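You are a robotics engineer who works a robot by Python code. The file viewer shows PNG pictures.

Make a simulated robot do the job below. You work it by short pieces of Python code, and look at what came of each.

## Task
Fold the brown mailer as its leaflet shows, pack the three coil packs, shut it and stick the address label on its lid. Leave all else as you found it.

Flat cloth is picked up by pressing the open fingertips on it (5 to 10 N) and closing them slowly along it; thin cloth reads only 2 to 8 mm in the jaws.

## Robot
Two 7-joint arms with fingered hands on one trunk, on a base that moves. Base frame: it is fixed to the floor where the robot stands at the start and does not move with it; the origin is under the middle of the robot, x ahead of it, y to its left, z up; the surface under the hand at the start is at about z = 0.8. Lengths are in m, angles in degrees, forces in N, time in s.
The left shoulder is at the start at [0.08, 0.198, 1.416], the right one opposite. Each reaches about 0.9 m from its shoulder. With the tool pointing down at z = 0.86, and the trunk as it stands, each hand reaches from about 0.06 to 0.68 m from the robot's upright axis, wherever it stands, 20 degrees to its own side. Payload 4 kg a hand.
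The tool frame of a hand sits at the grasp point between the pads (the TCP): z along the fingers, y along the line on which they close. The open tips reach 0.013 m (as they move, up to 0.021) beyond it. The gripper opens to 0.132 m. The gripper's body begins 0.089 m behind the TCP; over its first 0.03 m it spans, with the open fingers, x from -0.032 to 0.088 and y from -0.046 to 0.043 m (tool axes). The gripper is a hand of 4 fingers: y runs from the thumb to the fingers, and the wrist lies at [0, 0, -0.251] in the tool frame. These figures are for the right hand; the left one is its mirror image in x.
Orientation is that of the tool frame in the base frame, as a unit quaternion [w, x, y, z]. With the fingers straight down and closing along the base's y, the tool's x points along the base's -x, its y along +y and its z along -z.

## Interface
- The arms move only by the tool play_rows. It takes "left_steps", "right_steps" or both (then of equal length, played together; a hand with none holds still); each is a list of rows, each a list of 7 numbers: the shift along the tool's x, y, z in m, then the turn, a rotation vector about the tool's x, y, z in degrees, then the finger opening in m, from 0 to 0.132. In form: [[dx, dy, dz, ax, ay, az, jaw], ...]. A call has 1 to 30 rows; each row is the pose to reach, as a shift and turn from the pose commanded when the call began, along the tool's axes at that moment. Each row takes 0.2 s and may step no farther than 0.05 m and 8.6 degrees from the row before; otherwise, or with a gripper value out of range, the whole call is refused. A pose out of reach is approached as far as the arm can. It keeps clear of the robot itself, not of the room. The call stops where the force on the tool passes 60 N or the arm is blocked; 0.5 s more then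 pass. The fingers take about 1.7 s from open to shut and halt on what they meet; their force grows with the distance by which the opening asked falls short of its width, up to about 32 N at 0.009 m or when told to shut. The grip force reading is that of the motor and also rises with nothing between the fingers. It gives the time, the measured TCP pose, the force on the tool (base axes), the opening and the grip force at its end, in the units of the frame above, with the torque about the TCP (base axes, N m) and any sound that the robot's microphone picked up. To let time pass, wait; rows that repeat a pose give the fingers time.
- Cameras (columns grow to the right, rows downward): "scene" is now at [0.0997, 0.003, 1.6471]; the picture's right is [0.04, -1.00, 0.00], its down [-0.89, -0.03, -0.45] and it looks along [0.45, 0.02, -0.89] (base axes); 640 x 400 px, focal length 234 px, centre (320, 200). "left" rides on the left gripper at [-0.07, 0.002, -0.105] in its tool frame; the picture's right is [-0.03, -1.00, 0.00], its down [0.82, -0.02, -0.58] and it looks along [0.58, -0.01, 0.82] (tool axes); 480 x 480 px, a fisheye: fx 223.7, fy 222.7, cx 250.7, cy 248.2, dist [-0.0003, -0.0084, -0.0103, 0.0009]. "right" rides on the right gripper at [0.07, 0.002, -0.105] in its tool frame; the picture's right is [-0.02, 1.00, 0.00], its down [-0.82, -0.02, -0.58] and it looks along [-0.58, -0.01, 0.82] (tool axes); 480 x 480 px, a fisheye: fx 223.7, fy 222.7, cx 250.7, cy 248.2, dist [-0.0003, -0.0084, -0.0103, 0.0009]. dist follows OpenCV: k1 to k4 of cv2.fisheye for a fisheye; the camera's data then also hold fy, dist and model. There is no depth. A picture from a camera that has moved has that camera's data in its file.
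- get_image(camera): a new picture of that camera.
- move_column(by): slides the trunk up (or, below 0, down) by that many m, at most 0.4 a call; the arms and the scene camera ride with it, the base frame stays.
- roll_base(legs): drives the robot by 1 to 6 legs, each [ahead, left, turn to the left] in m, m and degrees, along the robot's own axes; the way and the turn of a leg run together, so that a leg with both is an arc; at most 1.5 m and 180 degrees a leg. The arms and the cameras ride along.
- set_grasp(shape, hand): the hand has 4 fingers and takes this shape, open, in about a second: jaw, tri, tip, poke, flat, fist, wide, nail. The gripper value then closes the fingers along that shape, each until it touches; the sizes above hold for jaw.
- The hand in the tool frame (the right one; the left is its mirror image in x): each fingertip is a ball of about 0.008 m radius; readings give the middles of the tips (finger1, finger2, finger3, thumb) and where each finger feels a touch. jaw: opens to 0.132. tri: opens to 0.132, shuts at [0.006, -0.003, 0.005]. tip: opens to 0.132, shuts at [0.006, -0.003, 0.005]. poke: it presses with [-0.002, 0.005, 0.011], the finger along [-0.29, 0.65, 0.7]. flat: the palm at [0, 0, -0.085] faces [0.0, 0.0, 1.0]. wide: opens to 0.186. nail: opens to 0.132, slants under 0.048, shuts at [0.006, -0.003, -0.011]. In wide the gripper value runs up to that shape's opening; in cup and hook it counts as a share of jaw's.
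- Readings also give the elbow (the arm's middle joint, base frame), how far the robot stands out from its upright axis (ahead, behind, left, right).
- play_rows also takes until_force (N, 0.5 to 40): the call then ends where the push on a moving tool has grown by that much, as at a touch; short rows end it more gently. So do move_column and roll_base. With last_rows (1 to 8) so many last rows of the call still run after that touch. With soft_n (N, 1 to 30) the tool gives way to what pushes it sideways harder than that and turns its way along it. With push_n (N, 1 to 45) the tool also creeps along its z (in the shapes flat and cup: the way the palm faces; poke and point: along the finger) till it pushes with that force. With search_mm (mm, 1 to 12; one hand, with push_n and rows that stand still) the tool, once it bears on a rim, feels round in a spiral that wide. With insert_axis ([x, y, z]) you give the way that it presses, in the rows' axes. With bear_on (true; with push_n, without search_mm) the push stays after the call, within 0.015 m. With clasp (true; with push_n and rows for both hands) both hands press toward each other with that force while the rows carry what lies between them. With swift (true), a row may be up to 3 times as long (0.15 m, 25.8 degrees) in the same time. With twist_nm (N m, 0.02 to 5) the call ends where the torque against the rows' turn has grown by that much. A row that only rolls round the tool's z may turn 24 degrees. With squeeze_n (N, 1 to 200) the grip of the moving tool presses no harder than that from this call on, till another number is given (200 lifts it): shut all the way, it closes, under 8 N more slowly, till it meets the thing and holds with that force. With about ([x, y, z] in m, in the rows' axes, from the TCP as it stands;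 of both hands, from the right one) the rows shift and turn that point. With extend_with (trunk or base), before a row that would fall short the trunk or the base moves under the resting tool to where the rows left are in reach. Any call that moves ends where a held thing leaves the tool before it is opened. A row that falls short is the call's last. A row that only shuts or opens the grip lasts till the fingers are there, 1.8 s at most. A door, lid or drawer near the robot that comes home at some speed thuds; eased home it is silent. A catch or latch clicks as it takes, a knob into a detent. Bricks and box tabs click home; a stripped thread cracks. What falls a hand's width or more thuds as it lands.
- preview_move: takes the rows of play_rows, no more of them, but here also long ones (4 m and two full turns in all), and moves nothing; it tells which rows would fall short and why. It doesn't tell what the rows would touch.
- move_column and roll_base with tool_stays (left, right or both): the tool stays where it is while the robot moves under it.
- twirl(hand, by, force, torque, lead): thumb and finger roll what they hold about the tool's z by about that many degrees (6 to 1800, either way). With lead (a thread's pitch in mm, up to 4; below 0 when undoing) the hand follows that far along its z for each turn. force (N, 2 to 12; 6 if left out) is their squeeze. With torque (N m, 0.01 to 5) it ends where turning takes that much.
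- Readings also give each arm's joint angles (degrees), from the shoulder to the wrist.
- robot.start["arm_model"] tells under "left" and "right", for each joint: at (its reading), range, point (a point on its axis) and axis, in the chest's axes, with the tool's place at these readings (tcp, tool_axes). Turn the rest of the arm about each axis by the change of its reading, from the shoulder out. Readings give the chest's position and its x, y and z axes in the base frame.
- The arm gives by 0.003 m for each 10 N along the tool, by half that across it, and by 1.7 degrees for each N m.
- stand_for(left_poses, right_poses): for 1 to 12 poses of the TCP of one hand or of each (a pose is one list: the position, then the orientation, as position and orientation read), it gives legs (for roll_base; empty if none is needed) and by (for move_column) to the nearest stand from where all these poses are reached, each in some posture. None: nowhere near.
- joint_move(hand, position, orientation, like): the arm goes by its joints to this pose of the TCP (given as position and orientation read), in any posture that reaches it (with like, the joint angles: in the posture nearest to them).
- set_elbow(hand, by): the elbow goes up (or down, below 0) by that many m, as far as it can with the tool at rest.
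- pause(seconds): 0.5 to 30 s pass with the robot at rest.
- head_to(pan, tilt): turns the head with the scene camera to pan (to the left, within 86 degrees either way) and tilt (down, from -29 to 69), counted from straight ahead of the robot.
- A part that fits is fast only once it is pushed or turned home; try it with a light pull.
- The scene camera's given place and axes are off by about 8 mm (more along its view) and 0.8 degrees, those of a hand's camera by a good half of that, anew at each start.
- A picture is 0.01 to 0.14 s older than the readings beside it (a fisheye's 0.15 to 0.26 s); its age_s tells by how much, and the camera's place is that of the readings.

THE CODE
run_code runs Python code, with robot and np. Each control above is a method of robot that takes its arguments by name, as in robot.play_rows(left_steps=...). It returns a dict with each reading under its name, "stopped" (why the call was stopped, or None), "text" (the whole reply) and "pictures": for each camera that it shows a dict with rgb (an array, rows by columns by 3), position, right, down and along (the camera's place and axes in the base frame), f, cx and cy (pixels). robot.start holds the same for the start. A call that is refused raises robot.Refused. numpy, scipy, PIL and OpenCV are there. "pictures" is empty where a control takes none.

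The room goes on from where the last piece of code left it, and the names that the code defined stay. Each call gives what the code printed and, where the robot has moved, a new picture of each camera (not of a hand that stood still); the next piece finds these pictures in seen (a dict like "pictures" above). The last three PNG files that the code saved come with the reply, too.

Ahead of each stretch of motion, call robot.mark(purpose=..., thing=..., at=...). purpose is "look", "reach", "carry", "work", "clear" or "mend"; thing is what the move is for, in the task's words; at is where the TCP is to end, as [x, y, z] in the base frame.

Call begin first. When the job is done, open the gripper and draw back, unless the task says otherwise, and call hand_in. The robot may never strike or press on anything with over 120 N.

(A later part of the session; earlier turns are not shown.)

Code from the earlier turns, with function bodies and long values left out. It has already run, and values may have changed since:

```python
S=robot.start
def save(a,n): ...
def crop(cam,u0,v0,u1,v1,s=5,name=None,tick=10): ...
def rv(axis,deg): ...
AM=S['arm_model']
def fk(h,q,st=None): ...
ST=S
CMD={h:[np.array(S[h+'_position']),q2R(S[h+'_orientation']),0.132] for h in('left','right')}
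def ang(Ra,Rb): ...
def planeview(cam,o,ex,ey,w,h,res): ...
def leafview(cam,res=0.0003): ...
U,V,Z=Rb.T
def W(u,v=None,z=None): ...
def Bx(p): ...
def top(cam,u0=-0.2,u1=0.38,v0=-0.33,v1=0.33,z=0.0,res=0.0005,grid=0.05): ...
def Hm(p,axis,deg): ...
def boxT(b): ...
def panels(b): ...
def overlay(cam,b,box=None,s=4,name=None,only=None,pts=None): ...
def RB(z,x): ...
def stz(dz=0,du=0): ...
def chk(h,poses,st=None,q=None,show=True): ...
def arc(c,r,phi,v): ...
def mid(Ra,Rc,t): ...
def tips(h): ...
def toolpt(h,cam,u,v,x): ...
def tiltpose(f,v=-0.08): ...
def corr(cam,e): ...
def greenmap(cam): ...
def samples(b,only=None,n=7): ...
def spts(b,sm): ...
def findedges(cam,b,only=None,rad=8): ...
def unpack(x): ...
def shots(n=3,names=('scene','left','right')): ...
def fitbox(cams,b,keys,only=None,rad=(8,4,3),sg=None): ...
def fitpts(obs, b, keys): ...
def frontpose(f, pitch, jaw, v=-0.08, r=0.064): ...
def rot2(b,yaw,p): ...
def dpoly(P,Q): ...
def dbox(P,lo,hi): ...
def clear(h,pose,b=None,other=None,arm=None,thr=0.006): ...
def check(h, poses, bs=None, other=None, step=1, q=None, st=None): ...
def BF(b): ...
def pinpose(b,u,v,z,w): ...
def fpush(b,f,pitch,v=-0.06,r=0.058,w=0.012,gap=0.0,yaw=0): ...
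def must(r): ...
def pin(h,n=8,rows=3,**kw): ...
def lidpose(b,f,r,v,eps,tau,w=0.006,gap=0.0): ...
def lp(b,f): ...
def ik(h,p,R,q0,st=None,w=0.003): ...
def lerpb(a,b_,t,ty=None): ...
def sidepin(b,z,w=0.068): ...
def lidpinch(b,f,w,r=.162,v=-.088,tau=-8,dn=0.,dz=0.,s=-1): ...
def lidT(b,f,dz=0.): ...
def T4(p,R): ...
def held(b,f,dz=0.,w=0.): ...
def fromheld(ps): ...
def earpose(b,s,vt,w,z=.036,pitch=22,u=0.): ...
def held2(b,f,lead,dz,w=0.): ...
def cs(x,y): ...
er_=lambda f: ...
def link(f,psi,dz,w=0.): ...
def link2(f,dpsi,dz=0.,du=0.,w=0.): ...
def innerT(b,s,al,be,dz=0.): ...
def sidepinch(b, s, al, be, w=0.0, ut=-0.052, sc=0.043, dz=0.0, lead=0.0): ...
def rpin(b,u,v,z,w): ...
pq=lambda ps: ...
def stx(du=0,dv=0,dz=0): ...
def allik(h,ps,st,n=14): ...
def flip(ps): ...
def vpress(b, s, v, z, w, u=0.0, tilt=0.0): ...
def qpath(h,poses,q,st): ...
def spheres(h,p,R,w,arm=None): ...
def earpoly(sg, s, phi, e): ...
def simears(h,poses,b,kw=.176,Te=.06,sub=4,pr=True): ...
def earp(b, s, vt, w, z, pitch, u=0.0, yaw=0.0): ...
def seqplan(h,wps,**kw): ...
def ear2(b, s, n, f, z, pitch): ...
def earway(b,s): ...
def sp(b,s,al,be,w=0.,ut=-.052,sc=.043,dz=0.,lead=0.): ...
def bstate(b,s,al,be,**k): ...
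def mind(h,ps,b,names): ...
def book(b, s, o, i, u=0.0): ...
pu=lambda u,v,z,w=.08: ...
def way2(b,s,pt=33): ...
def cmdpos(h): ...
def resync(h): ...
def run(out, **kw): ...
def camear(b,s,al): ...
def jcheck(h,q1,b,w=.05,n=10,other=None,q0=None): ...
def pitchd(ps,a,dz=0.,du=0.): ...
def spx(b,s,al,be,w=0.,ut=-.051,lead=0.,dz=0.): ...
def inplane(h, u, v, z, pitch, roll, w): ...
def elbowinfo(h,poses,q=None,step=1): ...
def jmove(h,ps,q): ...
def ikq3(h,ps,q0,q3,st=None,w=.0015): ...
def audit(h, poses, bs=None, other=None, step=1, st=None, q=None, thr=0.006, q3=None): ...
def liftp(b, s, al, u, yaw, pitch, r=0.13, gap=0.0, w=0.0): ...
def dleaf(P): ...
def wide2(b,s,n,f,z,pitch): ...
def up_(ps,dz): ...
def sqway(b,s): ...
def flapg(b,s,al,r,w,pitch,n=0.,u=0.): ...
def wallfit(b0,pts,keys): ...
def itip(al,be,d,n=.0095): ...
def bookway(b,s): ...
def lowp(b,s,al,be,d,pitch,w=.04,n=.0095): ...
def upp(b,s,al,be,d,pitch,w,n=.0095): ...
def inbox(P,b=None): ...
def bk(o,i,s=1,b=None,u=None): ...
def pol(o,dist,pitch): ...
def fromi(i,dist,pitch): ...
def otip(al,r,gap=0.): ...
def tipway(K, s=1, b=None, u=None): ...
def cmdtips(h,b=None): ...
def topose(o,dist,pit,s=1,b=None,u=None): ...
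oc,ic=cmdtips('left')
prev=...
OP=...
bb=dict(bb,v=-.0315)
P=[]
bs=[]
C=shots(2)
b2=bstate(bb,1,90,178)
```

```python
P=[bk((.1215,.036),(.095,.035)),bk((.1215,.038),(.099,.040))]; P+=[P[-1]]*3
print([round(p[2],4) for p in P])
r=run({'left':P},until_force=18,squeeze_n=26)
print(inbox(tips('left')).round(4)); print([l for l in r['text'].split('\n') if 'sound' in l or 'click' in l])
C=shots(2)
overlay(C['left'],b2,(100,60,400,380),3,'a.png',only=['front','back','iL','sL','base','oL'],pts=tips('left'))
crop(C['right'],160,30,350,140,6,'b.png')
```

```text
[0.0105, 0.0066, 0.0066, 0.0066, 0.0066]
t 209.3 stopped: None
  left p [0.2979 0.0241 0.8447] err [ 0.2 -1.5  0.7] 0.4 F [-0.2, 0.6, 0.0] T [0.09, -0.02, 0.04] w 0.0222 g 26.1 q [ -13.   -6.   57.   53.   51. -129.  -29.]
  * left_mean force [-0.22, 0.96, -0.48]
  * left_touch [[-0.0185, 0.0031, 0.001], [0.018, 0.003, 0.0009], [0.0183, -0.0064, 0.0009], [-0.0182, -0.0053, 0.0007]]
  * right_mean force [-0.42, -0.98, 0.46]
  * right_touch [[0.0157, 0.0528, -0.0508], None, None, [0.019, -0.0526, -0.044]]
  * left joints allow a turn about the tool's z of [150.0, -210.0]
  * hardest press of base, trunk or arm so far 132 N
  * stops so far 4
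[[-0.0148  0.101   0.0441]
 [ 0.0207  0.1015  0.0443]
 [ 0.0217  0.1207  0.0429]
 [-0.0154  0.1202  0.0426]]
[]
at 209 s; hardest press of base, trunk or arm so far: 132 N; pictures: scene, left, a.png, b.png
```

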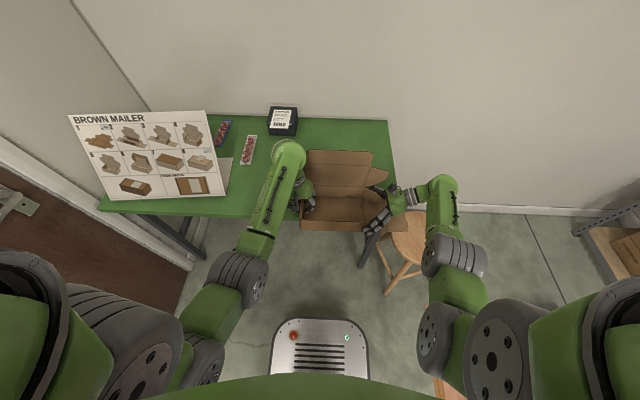

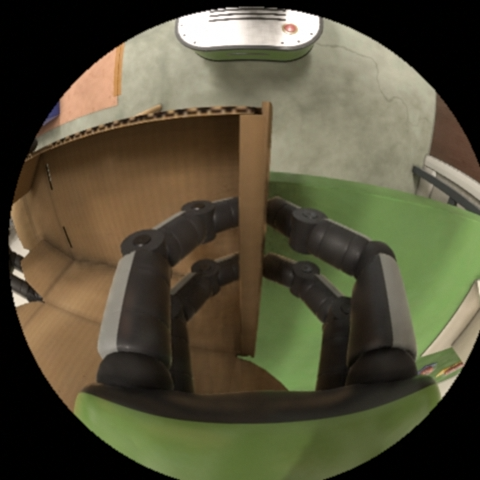

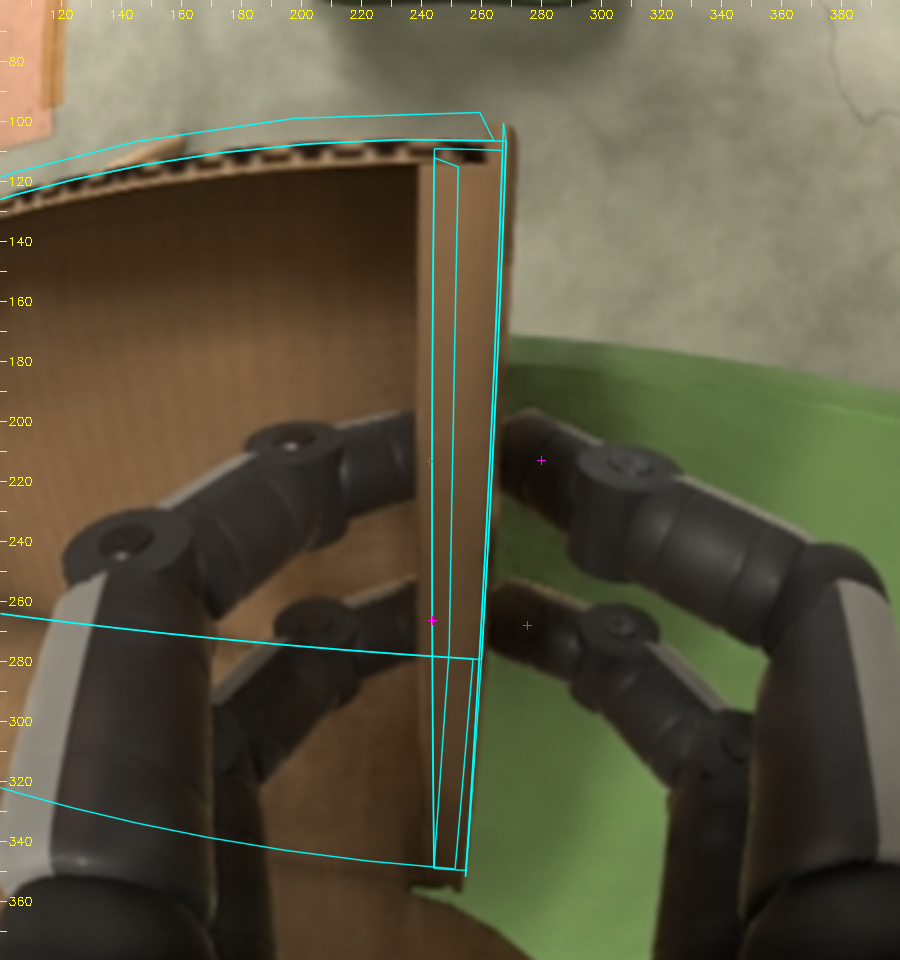

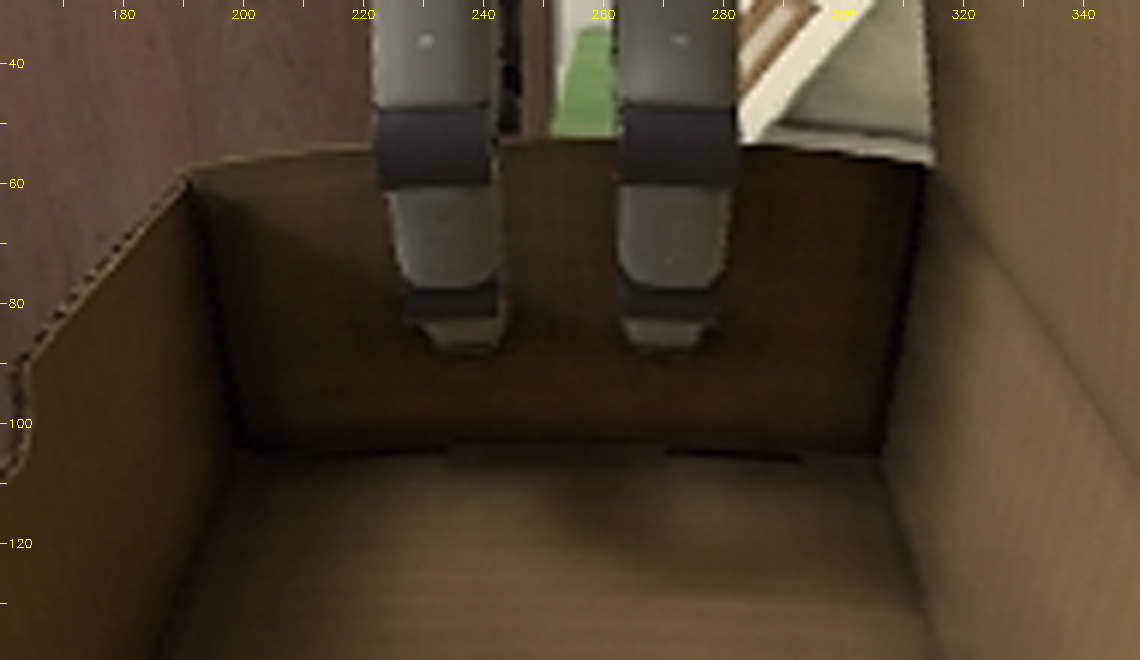

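```python
print(r['text'][:1500])
P=[bk((.1215,.034),(.099,.0345)),bk((.1215,.031),(.099,.030)),bk((.1215,.029),(.099,.027))]; P+=[P[-1]]*2
P=[(p,R,0.0066) for p,R,w in P]
r=run({'left':P},until_force=16)
print(inbox(tips('left')).round(4)); print(r['text'][:300])
C=shots(2)
crop(C['left'],150,80,340,380,3,'a.png')
crop(C['right'],160,30,350,140,6,'b.png')
```

```text
t: 209.3
left_position: [0.2979, 0.0241, 0.8447]
left_orientation: [0.042, 0.991, 0.124, 0.004]
left_wrist_force: [-0.2, 0.6, 0.0]
left_mean force: [-0.22, 0.96, -0.48]
left_ft_torque: [0.09, -0.02, 0.04]
left_gripper_width: 0.0222
left_grip_force: 26.1
left_shape: jaw
left_fingertips: [[-0.0176, 0.0082, 0.0013], [0.0179, 0.0076, 0.001], [0.0188, -0.0117, 0.0008], [-0.0183, -0.011, 0.0012]]
left_touch: [[-0.0185, 0.0031, 0.001], [0.018, 0.003, 0.0009], [0.0183, -0.0064, 0.0009], [-0.0182, -0.0053, 0.0007]]
left_joint angles: [-13.3, -5.8, 56.7, 52.9, 50.9, -128.6, -28.9]
left_elbow: [-0.018, 0.0435, 1.0584]
right_position: [0.3488, -0.1764, 0.831]
right_orientation: [-0.413, 0.513, 0.688, 0.305]
right_wrist_force: [0.3, -0.6, 0.4]
right_mean force: [-0.42, -0.98, 0.46]
right_ft_torque: [0.07, 0.04, 0.03]
right_gripper_width: 0.1488
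right_grip_force: 0.1
right_shape: wide
right_fingertips: [[0.018, 0.0836, -0.0003], [-0.018, 0.0827, 0.0004], [-0.0176, -0.0831, -0.0002], [0.0197, -0.0843, 0.0002]]
right_touch: [[0.0157, 0.0528, -0.0508], -, -, [0.019, -0.0526, -0.044]]
right_joint angles: [19.3, 10.8, 45.3, 16.8, 100.1, -125.4, 18.2]
right_elbow: [0.1319, -0.3615, 1.0765]
left joints allow a turn about the tool's z of: [150.0, -210.0]
trunk travel left (down, up): [-0.715, 0.125]
robot x, y, heading: [-0.1808, -0.1696, 13.8]
stands out: [0.608, 0.275, 0.279, 0.404]
chest position: [-0.1793, -0.1686, 1.3029]
chest axes: [[0.9719, 0.2356, -0.0024], [-0.2356, 0.9719, 0.0005], [0.0
t 210.5 stopped: None
  left p [0.2978 0.0231 0.8372] err [-0.1 -1.6  4.2] 0.4 F [-3.4, -0.7, 8.8] T [0.0, 0.01, 0.04] w 0.0227 g 25.6 q [ -19.   -2.   54.   49.   42. -130.  -24.]
  * left_mean force [-3.35, 1.3, 9.06]
  * left_touch [[-0.0185, 0.0021, 0.0011], [0.0181, 0.0025, 0.0006], [0.0179, -0.0073, 0.0015], [-0.0182, -0.0062, -0.0003]]
  * right_mean force [0.39, -0.95, 0.92]
  * right_touch [[0.0163, 0.0535, -0.0518], None, None, [0.0179, -0.0543, -0.0454]]
  * left joints allow a turn about the tool's z of [150.0, -210.0]
  * hardest press of base, trunk or arm so far 132 N
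  * stops so far 4
[[-0.0157  0.1019  0.0367]
 [ 0.0207  0.1007  0.0362]
 [ 0.0208  0.1202  0.0376]
 [-0.0151  0.1202  0.037 ]]
t: 210.5
left_position: [0.2978, 0.0231, 0.8372]
left_orientation: [-0.047, 0.991, 0.125, -0.006]
left_wrist_force: [-3.4, -0.7, 8.8]
left_mean force: [-3.35, 1.3, 9.06]
left_ft_torque: [0.0, 0.01, 0.04]
left_gripper_width: 0.0227
left_grip_force: 25.6
left_shape: jaw
left_fingertips: [[-0.0182, 0.0
at 211 s; hardest press of base, trunk or arm so far: 132 N; pictures: scene, left, a.png, b.png
```

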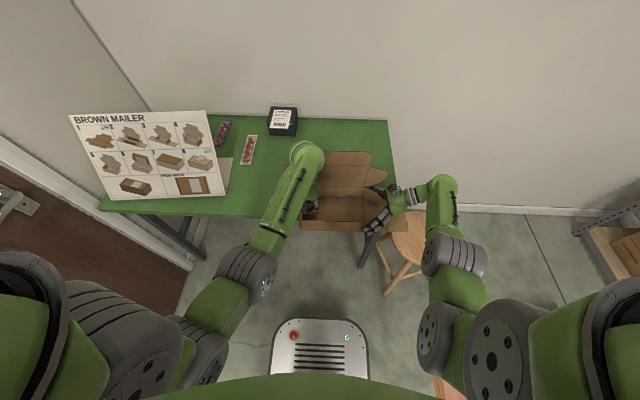

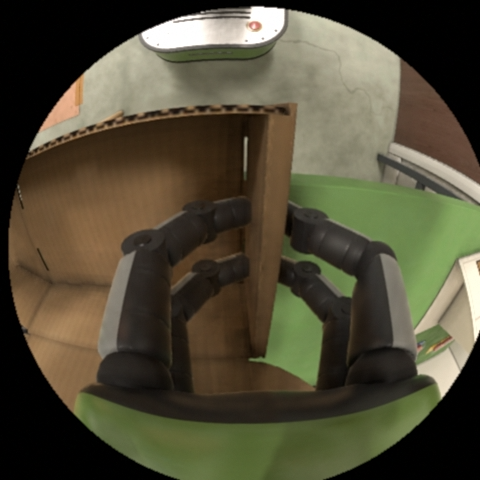

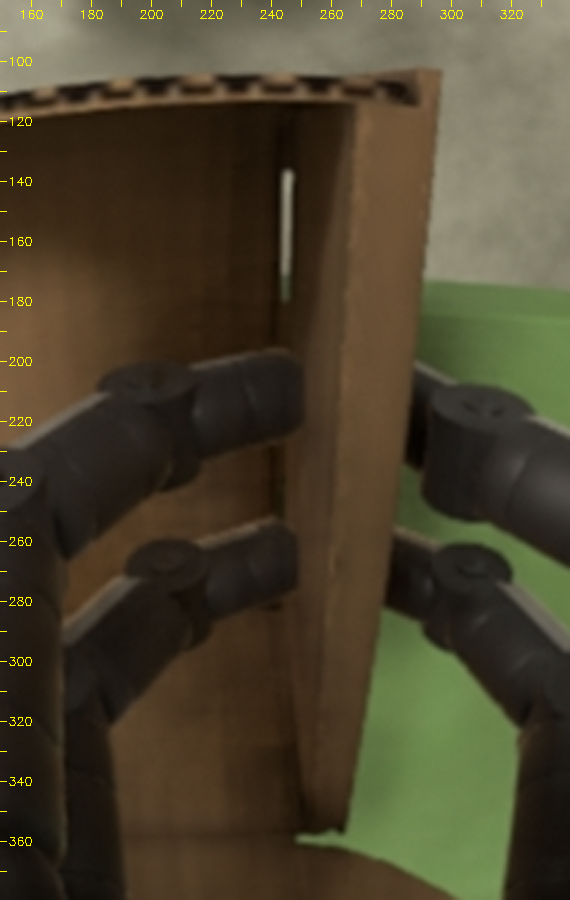

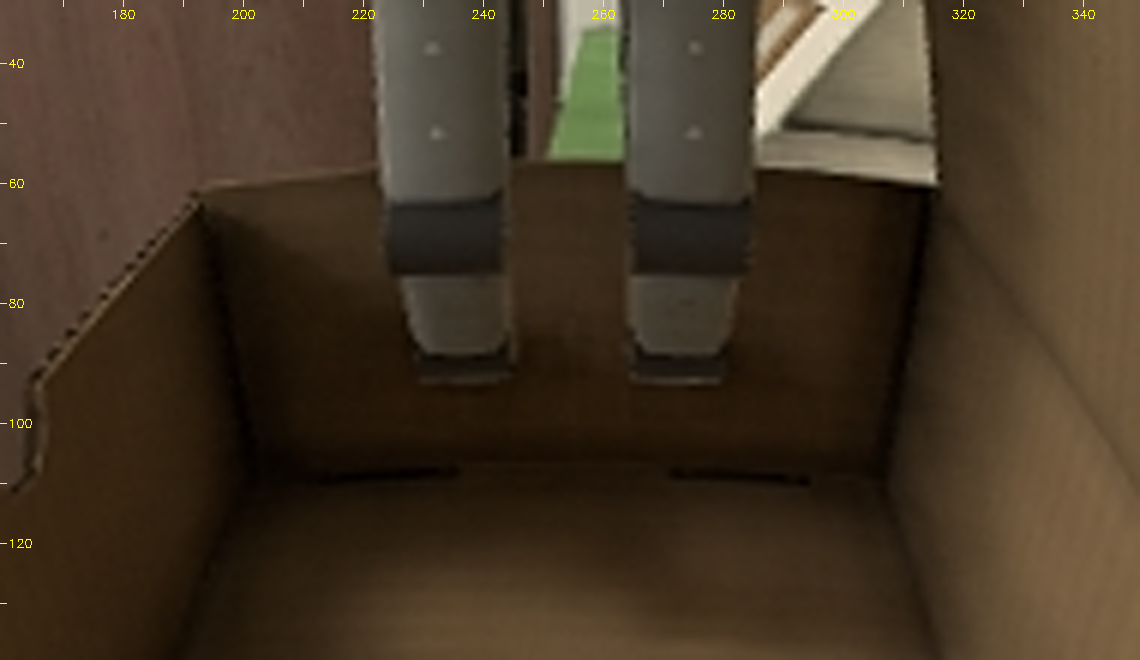

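```python
print(r['text'][1300:]); print([k for k in r.keys()]); print([k for k in S.keys()])
C=shots(6,('left','right'))
a=crop(C['left'],225,100,305,200,9); a=np.clip(255*(a/255.)**.6,0,255).astype(np.uint8); save(a,'a.png')
a=crop(C['right'],190,85,320,125,9); a=np.clip(255*(a/255.)**.5,0,255).astype(np.uint8); save(a,'b.png')
```

```text
0.125]
robot x, y, heading: [-0.1809, -0.1695, 13.8]
stands out: [0.607, 0.275, 0.283, 0.404]
chest position: [-0.1798, -0.1685, 1.3031]
chest axes: [[0.9718, 0.2356, -0.0009], [-0.2356, 0.9718, 0.0007], [0.0011, -0.0004, 1.0]]
head pan, tilt: [2.1, 58.1]
hardest press of base, trunk or arm so far: 132 N
stops so far: 4
['stopped', 'text', 't', 'left_position', 'left_orientation', 'left_wrist_force', 'left_mean force', 'left_ft_torque', 'left_gripper_width', 'left_grip_force', 'left_shape', 'left_fingertips', 'left_touch', 'left_joint angles', 'left_elbow', 'right_position', 'right_orientation', 'right_wrist_force', 'right_mean force', 'right_ft_torque', 'right_gripper_width', 'right_grip_force', 'right_shape', 'right_fingertips', 'right_touch', 'right_joint angles', 'right_elbow', "left joints allow a turn about the tool's z of", 'trunk travel left (down, up)', 'robot x, y, heading', 'stands out', 'chest position', 'chest axes', 'head pan, tilt', 'hardest press of base, trunk or arm so far', 'stops so far', 'pictures']
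['stopped', 'text', 't', 'left_position', 'left_orientation', 'left_wrist_force', 'left_ft_torque', 'left_gripper_width', 'left_grip_force', 'left_shape', 'left_fingertips', 'left_joint angles', 'left_elbow', 'right_position', 'right_orientation', 'right_wrist_force', 'right_ft_torque', 'right_gripper_width', 'right_grip_force', 'right_shape', 'right_fingertips', 'right_joint angles', 'right_elbow', 'trunk travel left (down, up)', 'robot x, y, heading', 'stands out', 'chest position', 'chest axes', 'head pan, tilt', 'pictures', 'arm_model']
at 211 s; hardest press of base, trunk or arm so far: 132 N; pictures: a.png, b.png
```

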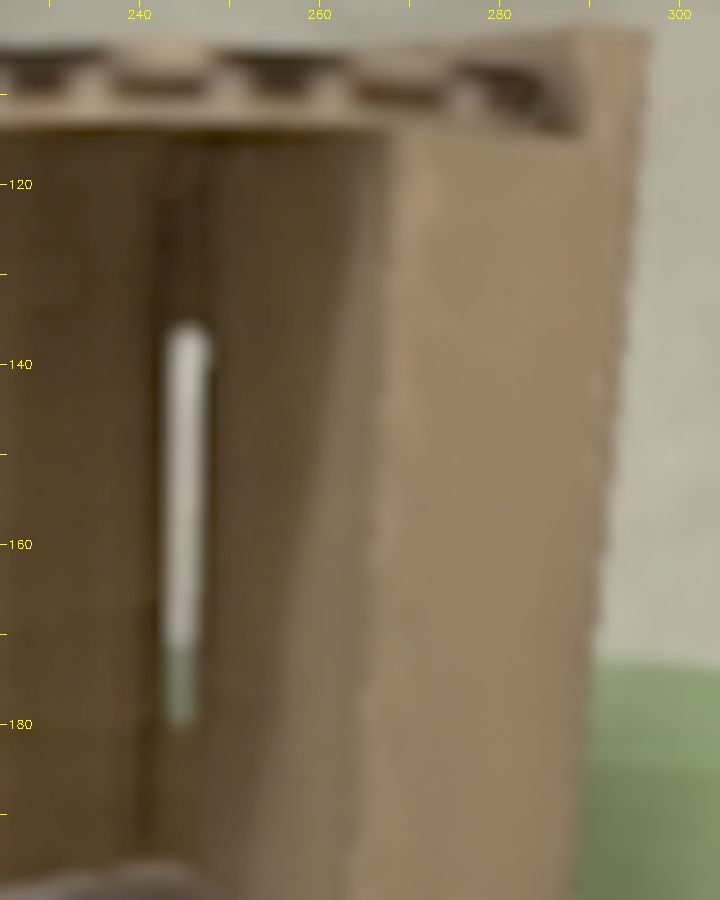

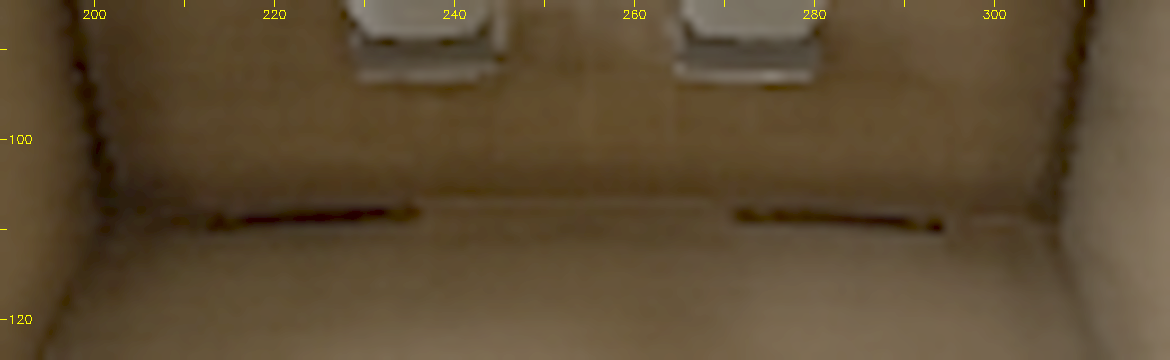

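```python
p,R,w=CMD['left']
r=run({'left':[(p,R,w)]*4},squeeze_n=9)
print(inbox(tips('left')).round(4))
def wallpics(hl='left',ho='right'):
    global C
    C=shots(5,('left','right'))
    a=crop(C[hl],205,100,305,200,8); a=np.clip(255*(a/255.)**.6,0,255).astype(np.uint8); save(a,'a.png')
    a=crop(C[ho],185,45,325,125,8); a=np.clip(255*(a/255.)**.5,0,255).astype(np.uint8); save(a,'b.png')
wallpics()
```

```text
t 211.7 stopped: None
  left p [0.2989 0.0244 0.8359] err [ 1.  -0.3  2.9] 0.5 F [-0.8, 0.8, 5.7] T [0.03, 0.02, 0.06] w 0.0216 g 9.7 q [ -19.   -2.   54.   49.   42. -130.  -25.]
  * left_mean force [-3.01, 0.67, 8.43]
  * left_touch [[-0.0182, 0.0027, 0.0019], [0.0184, 0.0029, 0.002], [0.0179, -0.0078, 0.0006], [-0.0177, -0.007, 0.0023]]
  * right_mean force [0.36, -0.77, 0.74]
  * right_touch [[0.0158, 0.0524, -0.0504], None, None, [0.0177, -0.055, -0.0466]]
  * left joints allow a turn about the tool's z of [150.0, -210.0]
  * heard click, click
  * hardest press of base, trunk or arm so far 132 N
  * stops so far 4
[[-0.0137  0.1002  0.0333]
 [ 0.0222  0.1009  0.0332]
 [ 0.0217  0.123   0.035 ]
 [-0.0135  0.1236  0.0356]]
at 212 s; hardest press of base, trunk or arm so far: 132 N; pictures: scene, a.png, b.png
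```

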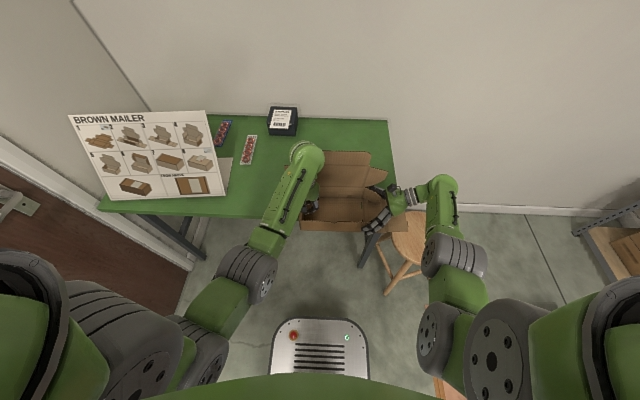

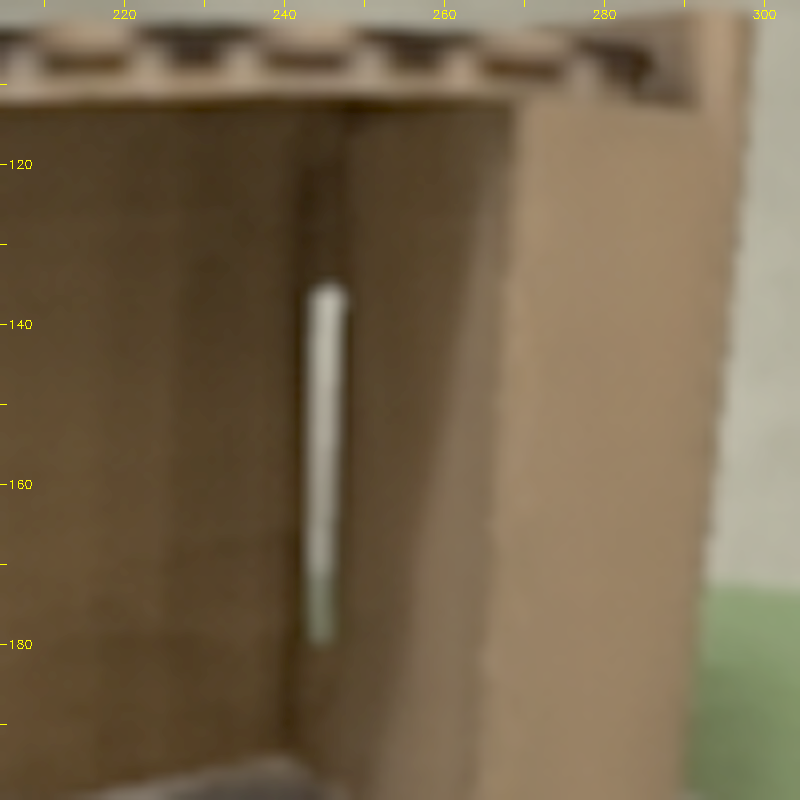

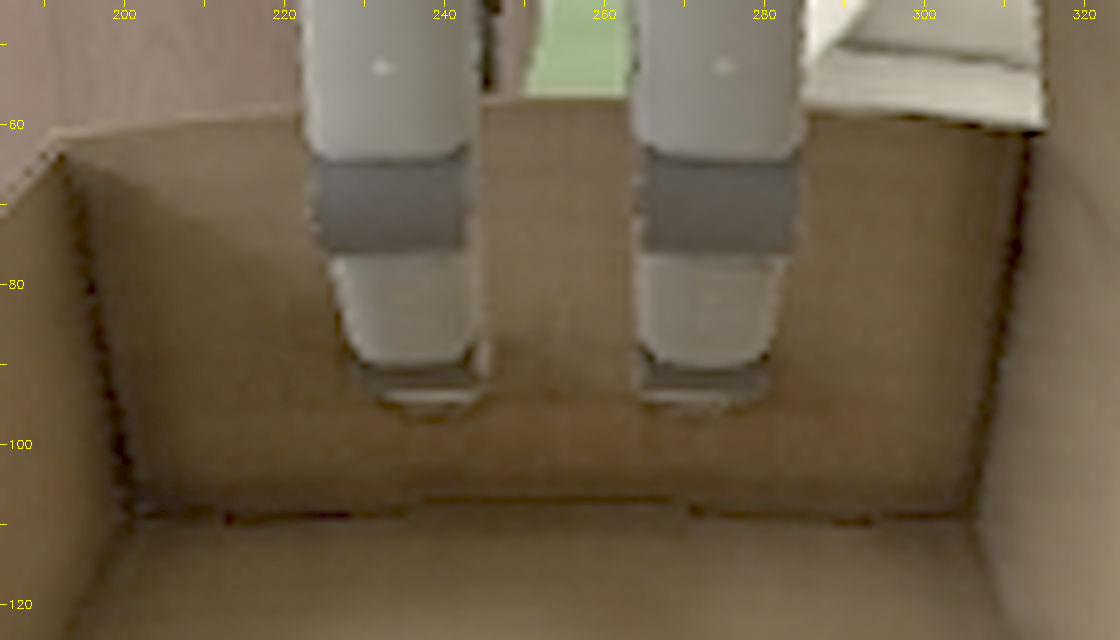

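```python
C=shots(3)
bb=dict(bb,oL=90,sL=90,iL=90,efL=90,ebL=90,front=90,back=90)
T=inbox(tips('left')); print(T.round(4))
bb['v']+=float(T[:,1].mean()-.1085)
overlay(C['right'],bb,(100,30,400,350),3,'a.png',only=['slotR0','slotR1','slotL0','slotL1','base','front','back','efR','ebR'])
print(Bx(ST['chest position']))
```

```text
[[-0.0137  0.1002  0.0333]
 [ 0.0222  0.1009  0.0332]
 [ 0.0217  0.123   0.035 ]
 [-0.0135  0.1236  0.0356]]
[-0.6012  0.0018  0.5018]
at 212 s; hardest press of base, trunk or arm so far: 132 N; pictures: a.png
```

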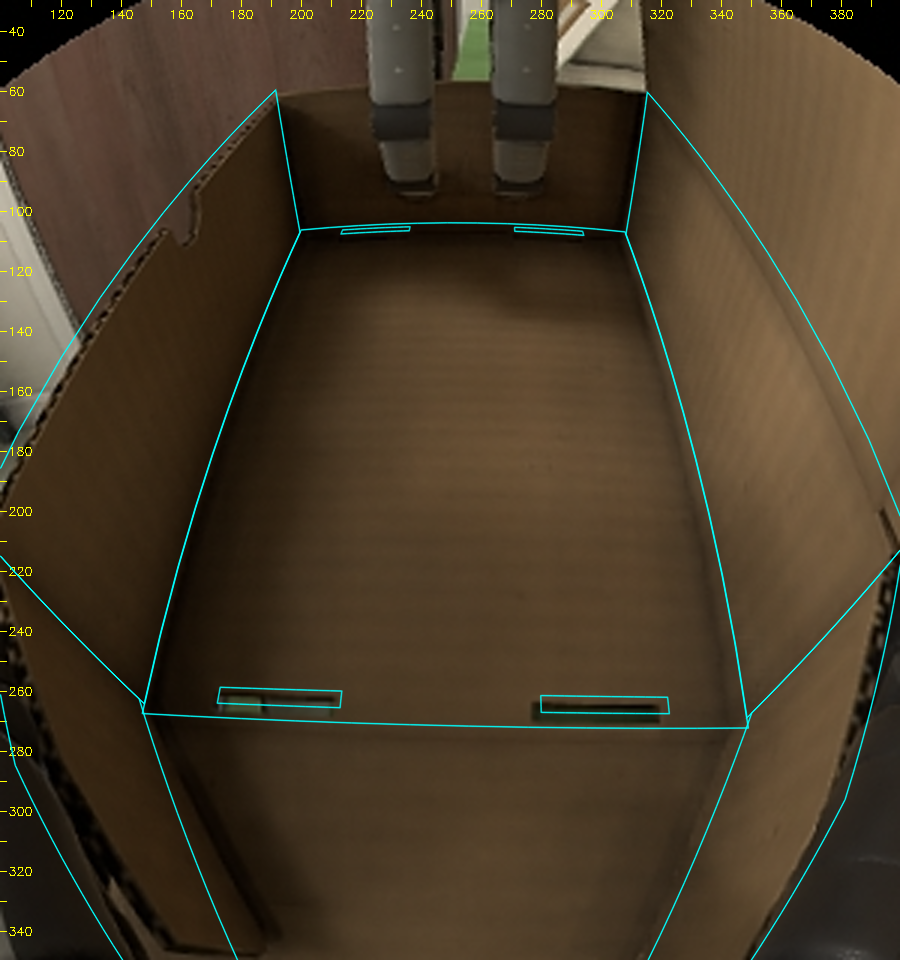

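```python
bb['v']=-.029; bb['u']=-.094; bb['yaw']=0.8
def upway(b,s):
    W_=[];S_=[]
    for al,be,d,pit,dist in[(32,0,.060,40,.05),(50,0,.060,35,.06),(70,0,.058,30,.075),(88,3,.056,28,.09),(91,25,.054,30,.093),(91,50,.052,38,.09),(91,70,.05,46,.085)]:
        i=itip(al,be,d); W_.append(book(b,s,fromi(i,dist,pit),i)); S_.append((al,be))
    for be,d,zo in[(95,.048,.051),(120,.046,.046),(145,.045,.041),(178,.044,.036)]:
        W_.append(book(b,s,(.1208,zo),itip(90,be,d))); S_.append((90,be))
    return W_,S_
PR=[ear2(bb,-1,(-.074,.158),(.074,.158),.046,28),ear2(bb,-1,(-.033,.09),(.033,.09),.046,28)]
PR+=[liftp(bb,-1,al,-.03,yaw,pit,r=.138,gap=g) for al,yaw,pit,g in[(0,20,12,.008),(30,15,15,0),(68,10,22,0)]]
PR+=upway(bb,-1)[0][::2]
PL=[book(bb,1,(-.06,.0105),(-.165,.05)),book(bb,1,(-.06,.0105),(-.118,.05)),book(bb,1,(.1208,.036),(.098,.036)),book(bb,1,(.0,.11),(-.1,.12))]
def standscore(du,dv,dz,pr=False,PR=PR,PL=PL):
    st=stx(du,dv,dz); res=[]
    for h,PS in(('right',PR),('left',PL)):
        q=np.array(ST[h+'_joint angles'],float); lo2=99;lo4=999;em=0
        for ps in PS:
            q,e=ikq3(h,ps,q,70,st); lo2=min(lo2,q[1]); lo4=min(lo4,q[3]); em=max(em,e)
            if pr: print(h[0],Bx(ps[0]).round(3),round(e,2),q.round().astype(int))
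        res+=[round(lo2),round(lo4),round(em,2)]
    return res
print(AM['right']['range'])
for du,dv,dz in[(0,0,0),(0,0,-.08),(0,-.08,-.08),(.05,-.08,-.05),(0,-.12,-.1),(.05,-.12,-.08),(0,-.06,-.14),(0,0,-.15),(0,-.16,-.1)]:
    print(du,dv,dz,standscore(du,dv,dz))
```

```text
[[-107.0, 107.0], [-66.0, 124.0], [-26.0, 95.0], [2.0, 147.0], [-164.0, 164.0], [-164.0, 164.0], [-172.0, 172.0]]
0 0 0 [-13, 2, np.float64(6.49), -9, 5, np.float64(0.0)]
0 0 -0.08 [-11, 2, np.float64(0.0), -7, 24, np.float64(0.0)]
0 -0.08 -0.08 [-21, 2, np.float64(0.0), -10, 39, np.float64(0.0)]
0.05 -0.08 -0.05 [-31, 2, np.float64(0.0), -23, 51, np.float64(0.0)]
0 -0.12 -0.1 [-23, 14, np.float64(0.0), -11, 37, np.float64(0.0)]
0.05 -0.12 -0.08 [-34, 22, np.float64(0.0), -23, 47, np.float64(0.0)]
0 -0.06 -0.14 [-16, 15, np.float64(0.0), -9, 26, np.float64(0.0)]
0 0 -0.15 [-13, 2, np.float64(0.14), -5, 26, np.float64(0.0)]
0 -0.16 -0.1 [-26, 22, np.float64(0.0), -12, 36, np.float64(0.0)]
at 212 s; hardest press of base, trunk or arm so far: 132 N; pictures: none, as the robot has not moved
```

```python
def rposes(b):
    PR=[liftp(b,-1,al,-.05,yaw,pit,r=.13,gap=g) for al,yaw,pit,g in[(0,45,12,.008),(30,30,15,0),(68,15,22,0)]]+upway(b,-1)[0][::2]
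    PL=[book(b,1,(-.06,.0105),(-.165,.05)),book(b,1,(-.06,.0105),(-.118,.05)),book(b,1,(.1208,.036),(.098,.036)),book(b,1,(.0,.11),(-.1,.12))]
    return PR,PL
for v,dz in[(.03,0),(.06,0),(.09,0),(.12,0),(.03,-.08),(.06,-.08),(.09,-.08),(.06,-.05),(.09,-.05)]:
    PR,PL=rposes(dict(bb,v=v,yaw=0)); print(v,dz,standscore(0,0,dz,False,PR,PL))
PR,PL=rposes(dict(bb,v=.07,yaw=0)); standscore(0,0,-.06,True,PR,PL)
```

```text
0.03 0 [-28, 2, np.float64(0.0), -12, 22, np.float64(0.0)]
0.06 0 [-32, 3, np.float64(0.0), -13, 27, np.float64(0.0)]
0.09 0 [-36, 11, np.float64(0.0), -13, 31, np.float64(0.0)]
0.12 0 [-39, 9, np.float64(0.0), -13, 32, np.float64(0.0)]
0.03 -0.08 [-40, 21, np.float64(0.0), -9, 36, np.float64(0.0)]
0.06 -0.08 [-44, 27, np.float64(0.0), -10, 41, np.float64(0.0)]
0.09 -0.08 [-48, 32, np.float64(0.0), -12, 44, np.float64(0.0)]
0.06 -0.05 [-40, 20, np.float64(0.0), -11, 36, np.float64(0.0)]
0.09 -0.05 [-44, 26, np.float64(0.0), -12, 40, np.float64(0.0)]
r [-0.15  -0.178 -0.032] 0.0 [ 38 -43  70  37 110 -94   4]
r [-0.149 -0.167  0.043] 0.0 [  36  -39   70   51  112 -114   29]
r [-0.147 -0.11   0.104] 0.0 [  24  -33   70   62  114 -127   50]
r [-0.094 -0.185  0.052] 0.0 [  23   -3   70   25  101 -139  -51]
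r [-0.094 -0.121  0.098] 0.0 [  19   -7   70   33  114 -140  -41]
r [-0.094 -0.051  0.096] 0.0 [  10  -12   70   39  106 -128  -43]
r [-0.094 -0.026  0.079] 0.0 [   1  -13   70   47   89 -126  -36]
r [-0.094 -0.022  0.059] 0.0 [ -14   -8   70   48   66 -134  -21]
r [-0.094 -0.036  0.038] 0.0 [ -25    0   70   33   42 -138  -15]
l [-0.094 -0.041  0.035] 0.0 [ -20   -6   70   39   59 -118  -27]
l [-0.094 -0.016  0.034] 0.0 [ -10  -11   70   42   72 -114  -38]
l [-0.094  0.179  0.041] 0.0 [  -3  -11   70   51   56 -142  -32]
l [-0.094  0.02   0.12 ] 0.0 [ -20    1   70   49   77 -161    4]
at 212 s; hardest press of base, trunk or arm so far: 132 N; pictures: none, as the robot has not moved
```

```python
def bky(b,s,o,i,u=0.,yaw=0.):
    p,R,w=book(b,s,o,i,u); F,R0=BF(b); c=F(u+.018,s*i[0],i[1]); Y=rv([0,0,1],s*yaw); return (c+Y@(p-c),Y@R,w)
def liftway(b):
    L=[(0,.062,.020,22,.070,-.066,8),(0,.062,.012,22,.070,-.066,8),(14,.062,.009,23,.070,-.066,8),(28,.061,.005,25,.070,-.066,7),(42,.060,.002,27,.070,-.062,5),(56,.059,0,28,.070,-.04,2),(70,.058,0,28,.070,-.015,0),(84,.057,0,28,.070,0,0)]
    W_=[];S_=[]
    for al,d,g,pit,dist,u,yaw in L:
        i=itip(al,0,d,.0095+g); W_.append(bky(b,-1,fromi(i,dist,pit),i,u,yaw)); S_.append(al)
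    return W_,S_
def hookp(b,vh,zh=.05,vp=-.05,zp=.0105): return book(b,1,(vp,zp),(vh,zh))
for v,dz in[(.06,-.08),(.08,-.08),(.10,-.08),(.06,-.12),(.08,-.12),(.10,-.05)]:
    b=dict(bb,v=v,yaw=0); PR=liftway(b)[0]+upway(b,-1)[0][3:]; PL=[hookp(b,-.165),hookp(b,-.102),book(b,1,(.1208,.036),(.098,.036))]
    print(v,dz,standscore(0,0,dz,False,PR,PL))
b=dict(bb,v=.08,yaw=0,efR=105,ebR=105); W_,S_=liftway(b); st=stx(0,0,-.1)
audit('right',W_,[bstate(b,-1,a,0) for a in S_],other=hookp(b,-.102),st=st,thr=.012)
audit('left',[hookp(b,-.165),hookp(b,-.13),hookp(b,-.102)],[dict(b,efR=60,ebR=60),dict(b,efR=78,ebR=78),dict(b,oR=84)],other=W_[0],st=st,thr=.012)
```

```text
0.06 -0.08 [-19, 2, np.float64(0.0), -12, 41, np.float64(0.0)]
0.08 -0.08 [-22, 2, np.float64(0.0), -12, 43, np.float64(0.0)]
0.1 -0.08 [-24, 8, np.float64(0.0), -12, 45, np.float64(0.0)]
0.06 -0.12 [-20, 15, np.float64(0.0), -10, 45, np.float64(0.0)]
0.08 -0.12 [-22, 21, np.float64(0.0), -10, 47, np.float64(0.0)]
0.1 -0.05 [-24, 2, np.float64(0.0), -13, 41, np.float64(0.0)]
0 r [-0.162 -0.188 -0.058]  [  34  -13   70   12  108 -132  -71] ['iR/mid -0']
1 r [-0.162 -0.188 -0.05 ]  [  34  -14   70   16  109 -134  -68] ['iR/dist -6']
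2 r [-0.162 -0.189 -0.012]  [  34  -19   70   31  118 -143  -53] ['iR/dist -4']
3 r [-0.162 -0.179  0.026]  [  32  -22   70   43  125 -149  -39] ['iR/dist -4']
4 r [-0.158 -0.162  0.058]  [  29  -22   70   51  129 -154  -28] ['iR/dist -3']
5 r [-0.135 -0.137  0.083]  [  23  -17   70   49  129 -152  -24] ['iR/dist -4']
6 r [-0.109 -0.108  0.099]  [  18  -11   70   45  124 -147  -27] ['iR/dist -0']
7 r [-0.094 -0.076  0.108]  [  14  -10   70   44  118 -139  -30] ['iR/tip -0']
lowest q2 -22
0 l [-0.094 -0.026  0.035]  [ -19   -4   70   45   66 -131  -18] ['table/tip 2', 'base/tip -1', 'lid/cam 11', 'tuck/fore 0']
1 l [-0.094 -0.008  0.035]  [ -13   -8   70   48   73 -129  -24] ['table/tip 2', 'base/tip -1', 'lid/cam 11', 'tuck/wrist 0', 'efR/dist -0', 'ebR/dist -0']
2 l [-0.094  0.007  0.034]  [  -5  -11   70   48   81 -125  -32] ['table/tip 2', 'base/tip -1', 'lid/fore 11', 'tuck/wrist 2', 'efR/dist -4', 'ebR/dist -4', 'oR/dist 5', 'sR/dist 6', 'iR/mid 9']
lowest q2 -11
at 212 s; hardest press of base, trunk or arm so far: 132 N; pictures: none, as the robot has not moved
```

```python
P_,r_,nm=spheres('left',*CMD['left'],fk('left',ST['left_joint angles'])[2])
for p,rr,n in zip(P_,r_,nm):
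    if n not in('tip','dist','mid','prox'): print(n,inbox(p).round(3),round(rr,3))
overlay(C['scene'],bb,(270,130,420,250),7,'a.png',only=['lid','tuck','dL','dR','front','back','iR','oR'])
overlay(C['right'],bb,(240,0,480,300),3,'b.png',only=['lid','tuck','dL','dR'])
```

```text
palm [-0.01   0.125  0.142] 0.02
palm [-0.01   0.098  0.14 ] 0.02
palm [-0.01   0.071  0.137] 0.02
palm [0.018 0.125 0.142] 0.02
palm [0.018 0.098 0.14 ] 0.02
palm [0.018 0.071 0.137] 0.02
palm [0.004 0.095 0.167] 0.036
neck [0.004 0.093 0.197] 0.03
neck [0.004 0.09  0.227] 0.033
wrist [0.004 0.086 0.267] 0.05
wrist [0.004 0.084 0.297] 0.055
cam [-0.069  0.098  0.139] 0.018
cam [-0.046  0.097  0.147] 0.01
cam [-0.056  0.096  0.162] 0.008
cam [0.04  0.096 0.162] 0.016
fore [0.004 0.082 0.286] 0.055
fore [-0.044  0.099  0.282] 0.05
fore [-0.092  0.116  0.277] 0.045
fore [-0.14   0.133  0.273] 0.045
fore [-0.188  0.15   0.269] 0.045
fore [-0.237  0.167  0.264] 0.05
fore [-0.285  0.184  0.26 ] 0.065
at 212 s; hardest press of base, trunk or arm so far: 132 N; pictures: a.png, b.png
```

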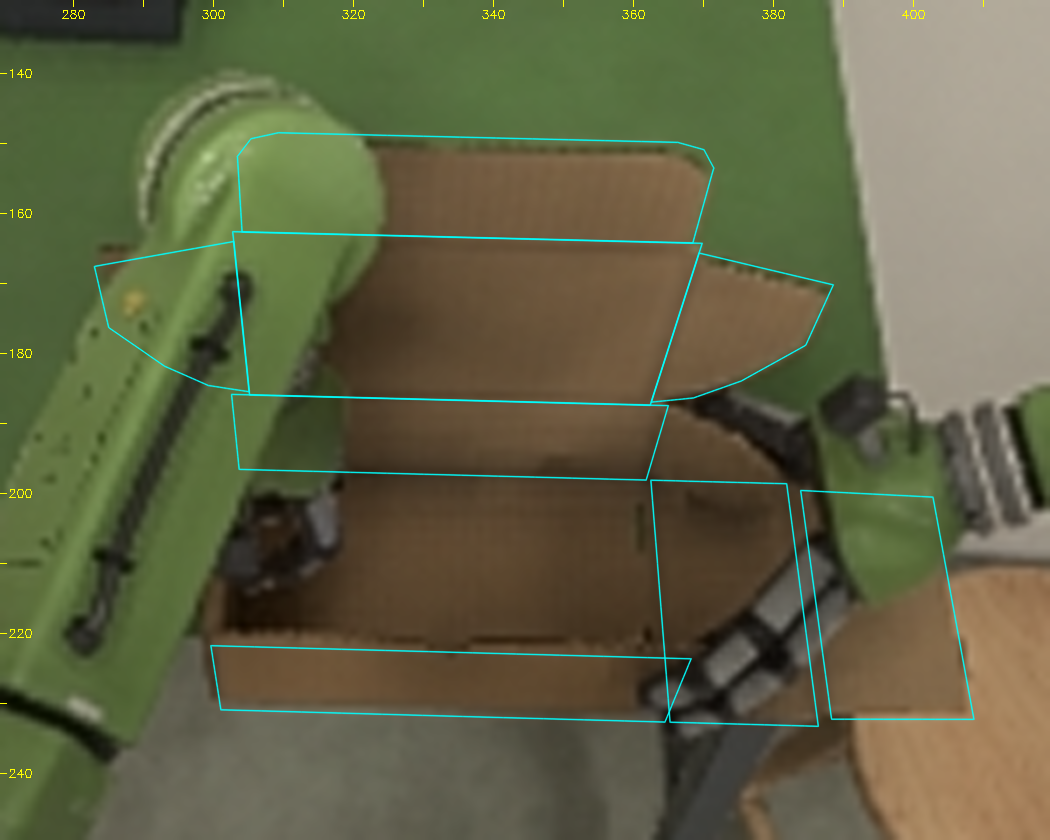

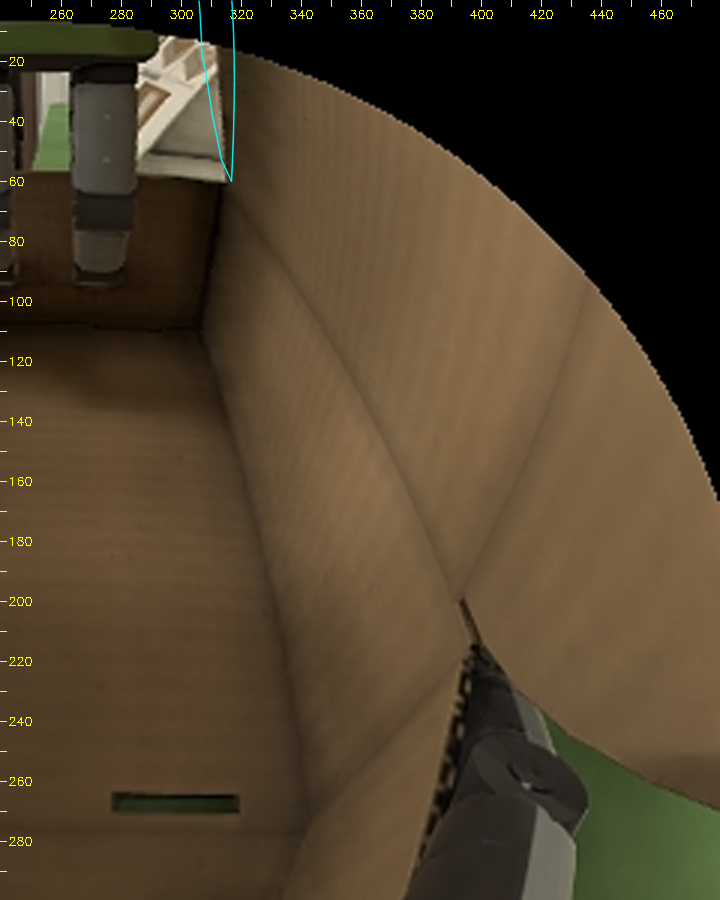

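```python
st=stx(0,0,-.12)
audit('left',[tuple(CMD['left'])],st=st); audit('right',[tuple(CMD['right'])],st=st)
def carry(ps,b0,b1,dz=0.):
    F0,R0=BF(b0); F1,R1=BF(b1); D=R1@R0.T; return (F1(0,0,0)+D@(ps[0]-F0(0,0,0))+Z*dz,D@ps[1],ps[2])
bN=dict(bb,u=-.094,v=.08,yaw=0)
L0=(CMD['left'][0]+Z*.0025,CMD['left'][1],CMD['left'][2]); L1=carry(L0,bb,bN)
R1=wide2(bN,-1,(-.092,.156),(.092,.156),.046,28)
audit('left',[L1],bN,st=st,thr=.02); audit('right',[R1],dict(bN,efR=15,ebR=15),st=st,thr=.012)
print(inbox(CMD['right'][0]),inbox(R1[0]),ang(R1[1],CMD['right'][1]),R1[2])
```

```text
0 l [-0.092  0.078  0.033]  [ -18   -2   70   47   65 -160   -3] []
lowest q2 -2
0 r [-0.089 -0.127  0.03 ]  [  19    0   70   20  114 -141   43] ['table/tip 5']
lowest q2 0
0 l [-0.09   0.187  0.035]  [  -5   -7   71   53   69 -164  -14] ['base/tip 18', 'lid/cam 7', 'tuck/fore -1', 'efL/tip 0', 'ebL/tip 1', 'oL/tip -2', 'sL/mid 17', 'iL/tip -2', 'dL/cam 7']
lowest q2 -7
0 r [-0.094 -0.078  0.027]  [  14  -10   70   33  109 -130   44] ['table/tip 6']
lowest q2 -10
[ 0.0039 -0.0984  0.0296] [-0.0007 -0.0493  0.0268] 3.5317184582159373 0.16799999999999998
at 212 s; hardest press of base, trunk or arm so far: 132 N; pictures: none, as the robot has not moved
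```

```python
def standscore(du,dv,dz,pr=False,PR=(),PL=()):
    st=stx(du,dv,dz); res=[]
    for h,PS in(('right',PR),('left',PL)):
        q=np.array(ST[h+'_joint angles'],float); Q=[];E=[]
        for ps in PS:
            q,e=ikq3(h,ps,q,70,st); Q.append(q); E.append(e)
            if pr: print(h[0],Bx(ps[0]).round(3),round(e,2),q.round().astype(int))
        if Q: Q=np.array(Q); res.append('%s q2 %d q3 %d..%d q4 %d q6 %d e %.1f'%(h[0],Q[:,1].min(),Q[:,2].min(),Q[:,2].max(),Q[:,3].min(),Q[:,5].min(),max(E)))
    return res
for v,du,dz in[(.08,0,-.06),(.10,0,-.06),(.10,0,-.08),(.12,0,-.06),(.12,0,-.08),(.14,0,-.06),(.08,.03,-.06),(.08,.03,-.08),(.06,.04,-.06)]:
    b=dict(bb,v=v,yaw=0); PR=liftway(b)[0]+upway(b,-1)[0][3:]; PL=[hookp(b,-.165),hookp(b,-.102),book(b,1,(.1208,.036),(.098,.036))]
    print(v,du,dz,standscore(du,0,dz,False,PR,PL))
b=dict(bb,v=.11,yaw=0); PR=liftway(b)[0]+upway(b,-1)[0][3:]; PL=[hookp(b,-.165),hookp(b,-.102),book(b,1,(.1208,.036),(.098,.036))]
standscore(0,0,-.075,True,PR,PL)
```

```text
0.08 0 -0.06 ['r q2 -21 q3 63..70 q4 2 q6 -145 e 0.0', 'l q2 -12 q3 69..70 q4 40 q6 -142 e 0.0']
0.1 0 -0.06 ['r q2 -23 q3 66..70 q4 2 q6 -141 e 0.0', 'l q2 -12 q3 69..70 q4 42 q6 -142 e 0.0']
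0.1 0 -0.08 ['r q2 -24 q3 69..70 q4 7 q6 -144 e 0.0', 'l q2 -12 q3 69..70 q4 45 q6 -149 e 0.0']
0.12 0 -0.06 ['r q2 -25 q3 69..70 q4 2 q6 -137 e 0.0', 'l q2 -13 q3 69..70 q4 43 q6 -142 e 0.0']
0.12 0 -0.08 ['r q2 -26 q3 69..70 q4 13 q6 -140 e 0.0', 'l q2 -12 q3 69..70 q4 46 q6 -149 e 0.0']
0.14 0 -0.06 ['r q2 -27 q3 69..70 q4 6 q6 -132 e 0.0', 'l q2 -12 q3 69..70 q4 42 q6 -141 e 0.0']
0.08 0.03 -0.06 ['r q2 -27 q3 69..70 q4 3 q6 -151 e 0.0', 'l q2 -19 q3 69..70 q4 50 q6 -147 e 0.0']
0.08 0.03 -0.08 ['r q2 -28 q3 69..70 q4 14 q6 -156 e 0.0', 'l q2 -19 q3 69..70 q4 52 q6 -156 e 0.0']
0.06 0.04 -0.06 ['r q2 -27 q3 69..70 q4 2 q6 -160 e 0.0', 'l q2 -21 q3 69..70 q4 51 q6 -149 e 0.0']
r [-0.162 -0.158 -0.058] 0.0 [  31  -13   70    8  103 -123  -80]
r [-0.162 -0.158 -0.05 ] 0.0 [  31  -15   70   12  104 -125  -77]
r [-0.162 -0.159 -0.012] 0.0 [  31  -21   70   29  111 -133  -62]
r [-0.162 -0.149  0.026] 0.0 [  29  -25   70   42  115 -138  -49]
r [-0.158 -0.132  0.058] 0.0 [  25  -25   70   50  118 -142  -39]
r [-0.135 -0.107  0.083] 0.0 [  19  -20   70   49  118 -141  -35]
r [-0.109 -0.078  0.099] 0.0 [  14  -14   70   44  115 -137  -36]
r [-0.094 -0.046  0.108] 0.0 [  10  -12   70   42  110 -130  -38]
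r [-0.094 -0.038  0.1  ] 0.0 [   9  -12   70   42  109 -127  -40]
r [-0.094 -0.011  0.096] 0.0 [   5  -13   70   43  103 -123  -41]
r [-0.094  0.006  0.089] 0.0 [   0  -13   70   47   95 -122  -36]
r [-0.094  0.014  0.079] 0.0 [  -5  -12   70   49   87 -123  -32]
r [-0.094  0.018  0.072] 0.0 [ -13   -8   70   50   75 -130  -21]
r [-0.094  0.018  0.059] 0.0 [ -18   -4   70   46   65 -134  -17]
r [-0.094  0.014  0.048] 0.0 [ -24   -1   70   40   56 -136  -14]
r [-0.094  0.004  0.038] 0.0 [ -30    6   70   27   43 -138  -10]
l [-0.094  0.004  0.035] 0.0 [ -15   -8   70   46   64 -128  -25]
l [-0.094  0.037  0.034] 0.0 [  -1  -13   70   45   81 -123  -38]
l [-0.094  0.219  0.041] 0.0 [   3  -10   70   53   60 -148  -33]
at 212 s; hardest press of base, trunk or arm so far: 132 N; pictures: none, as the robot has not moved
```

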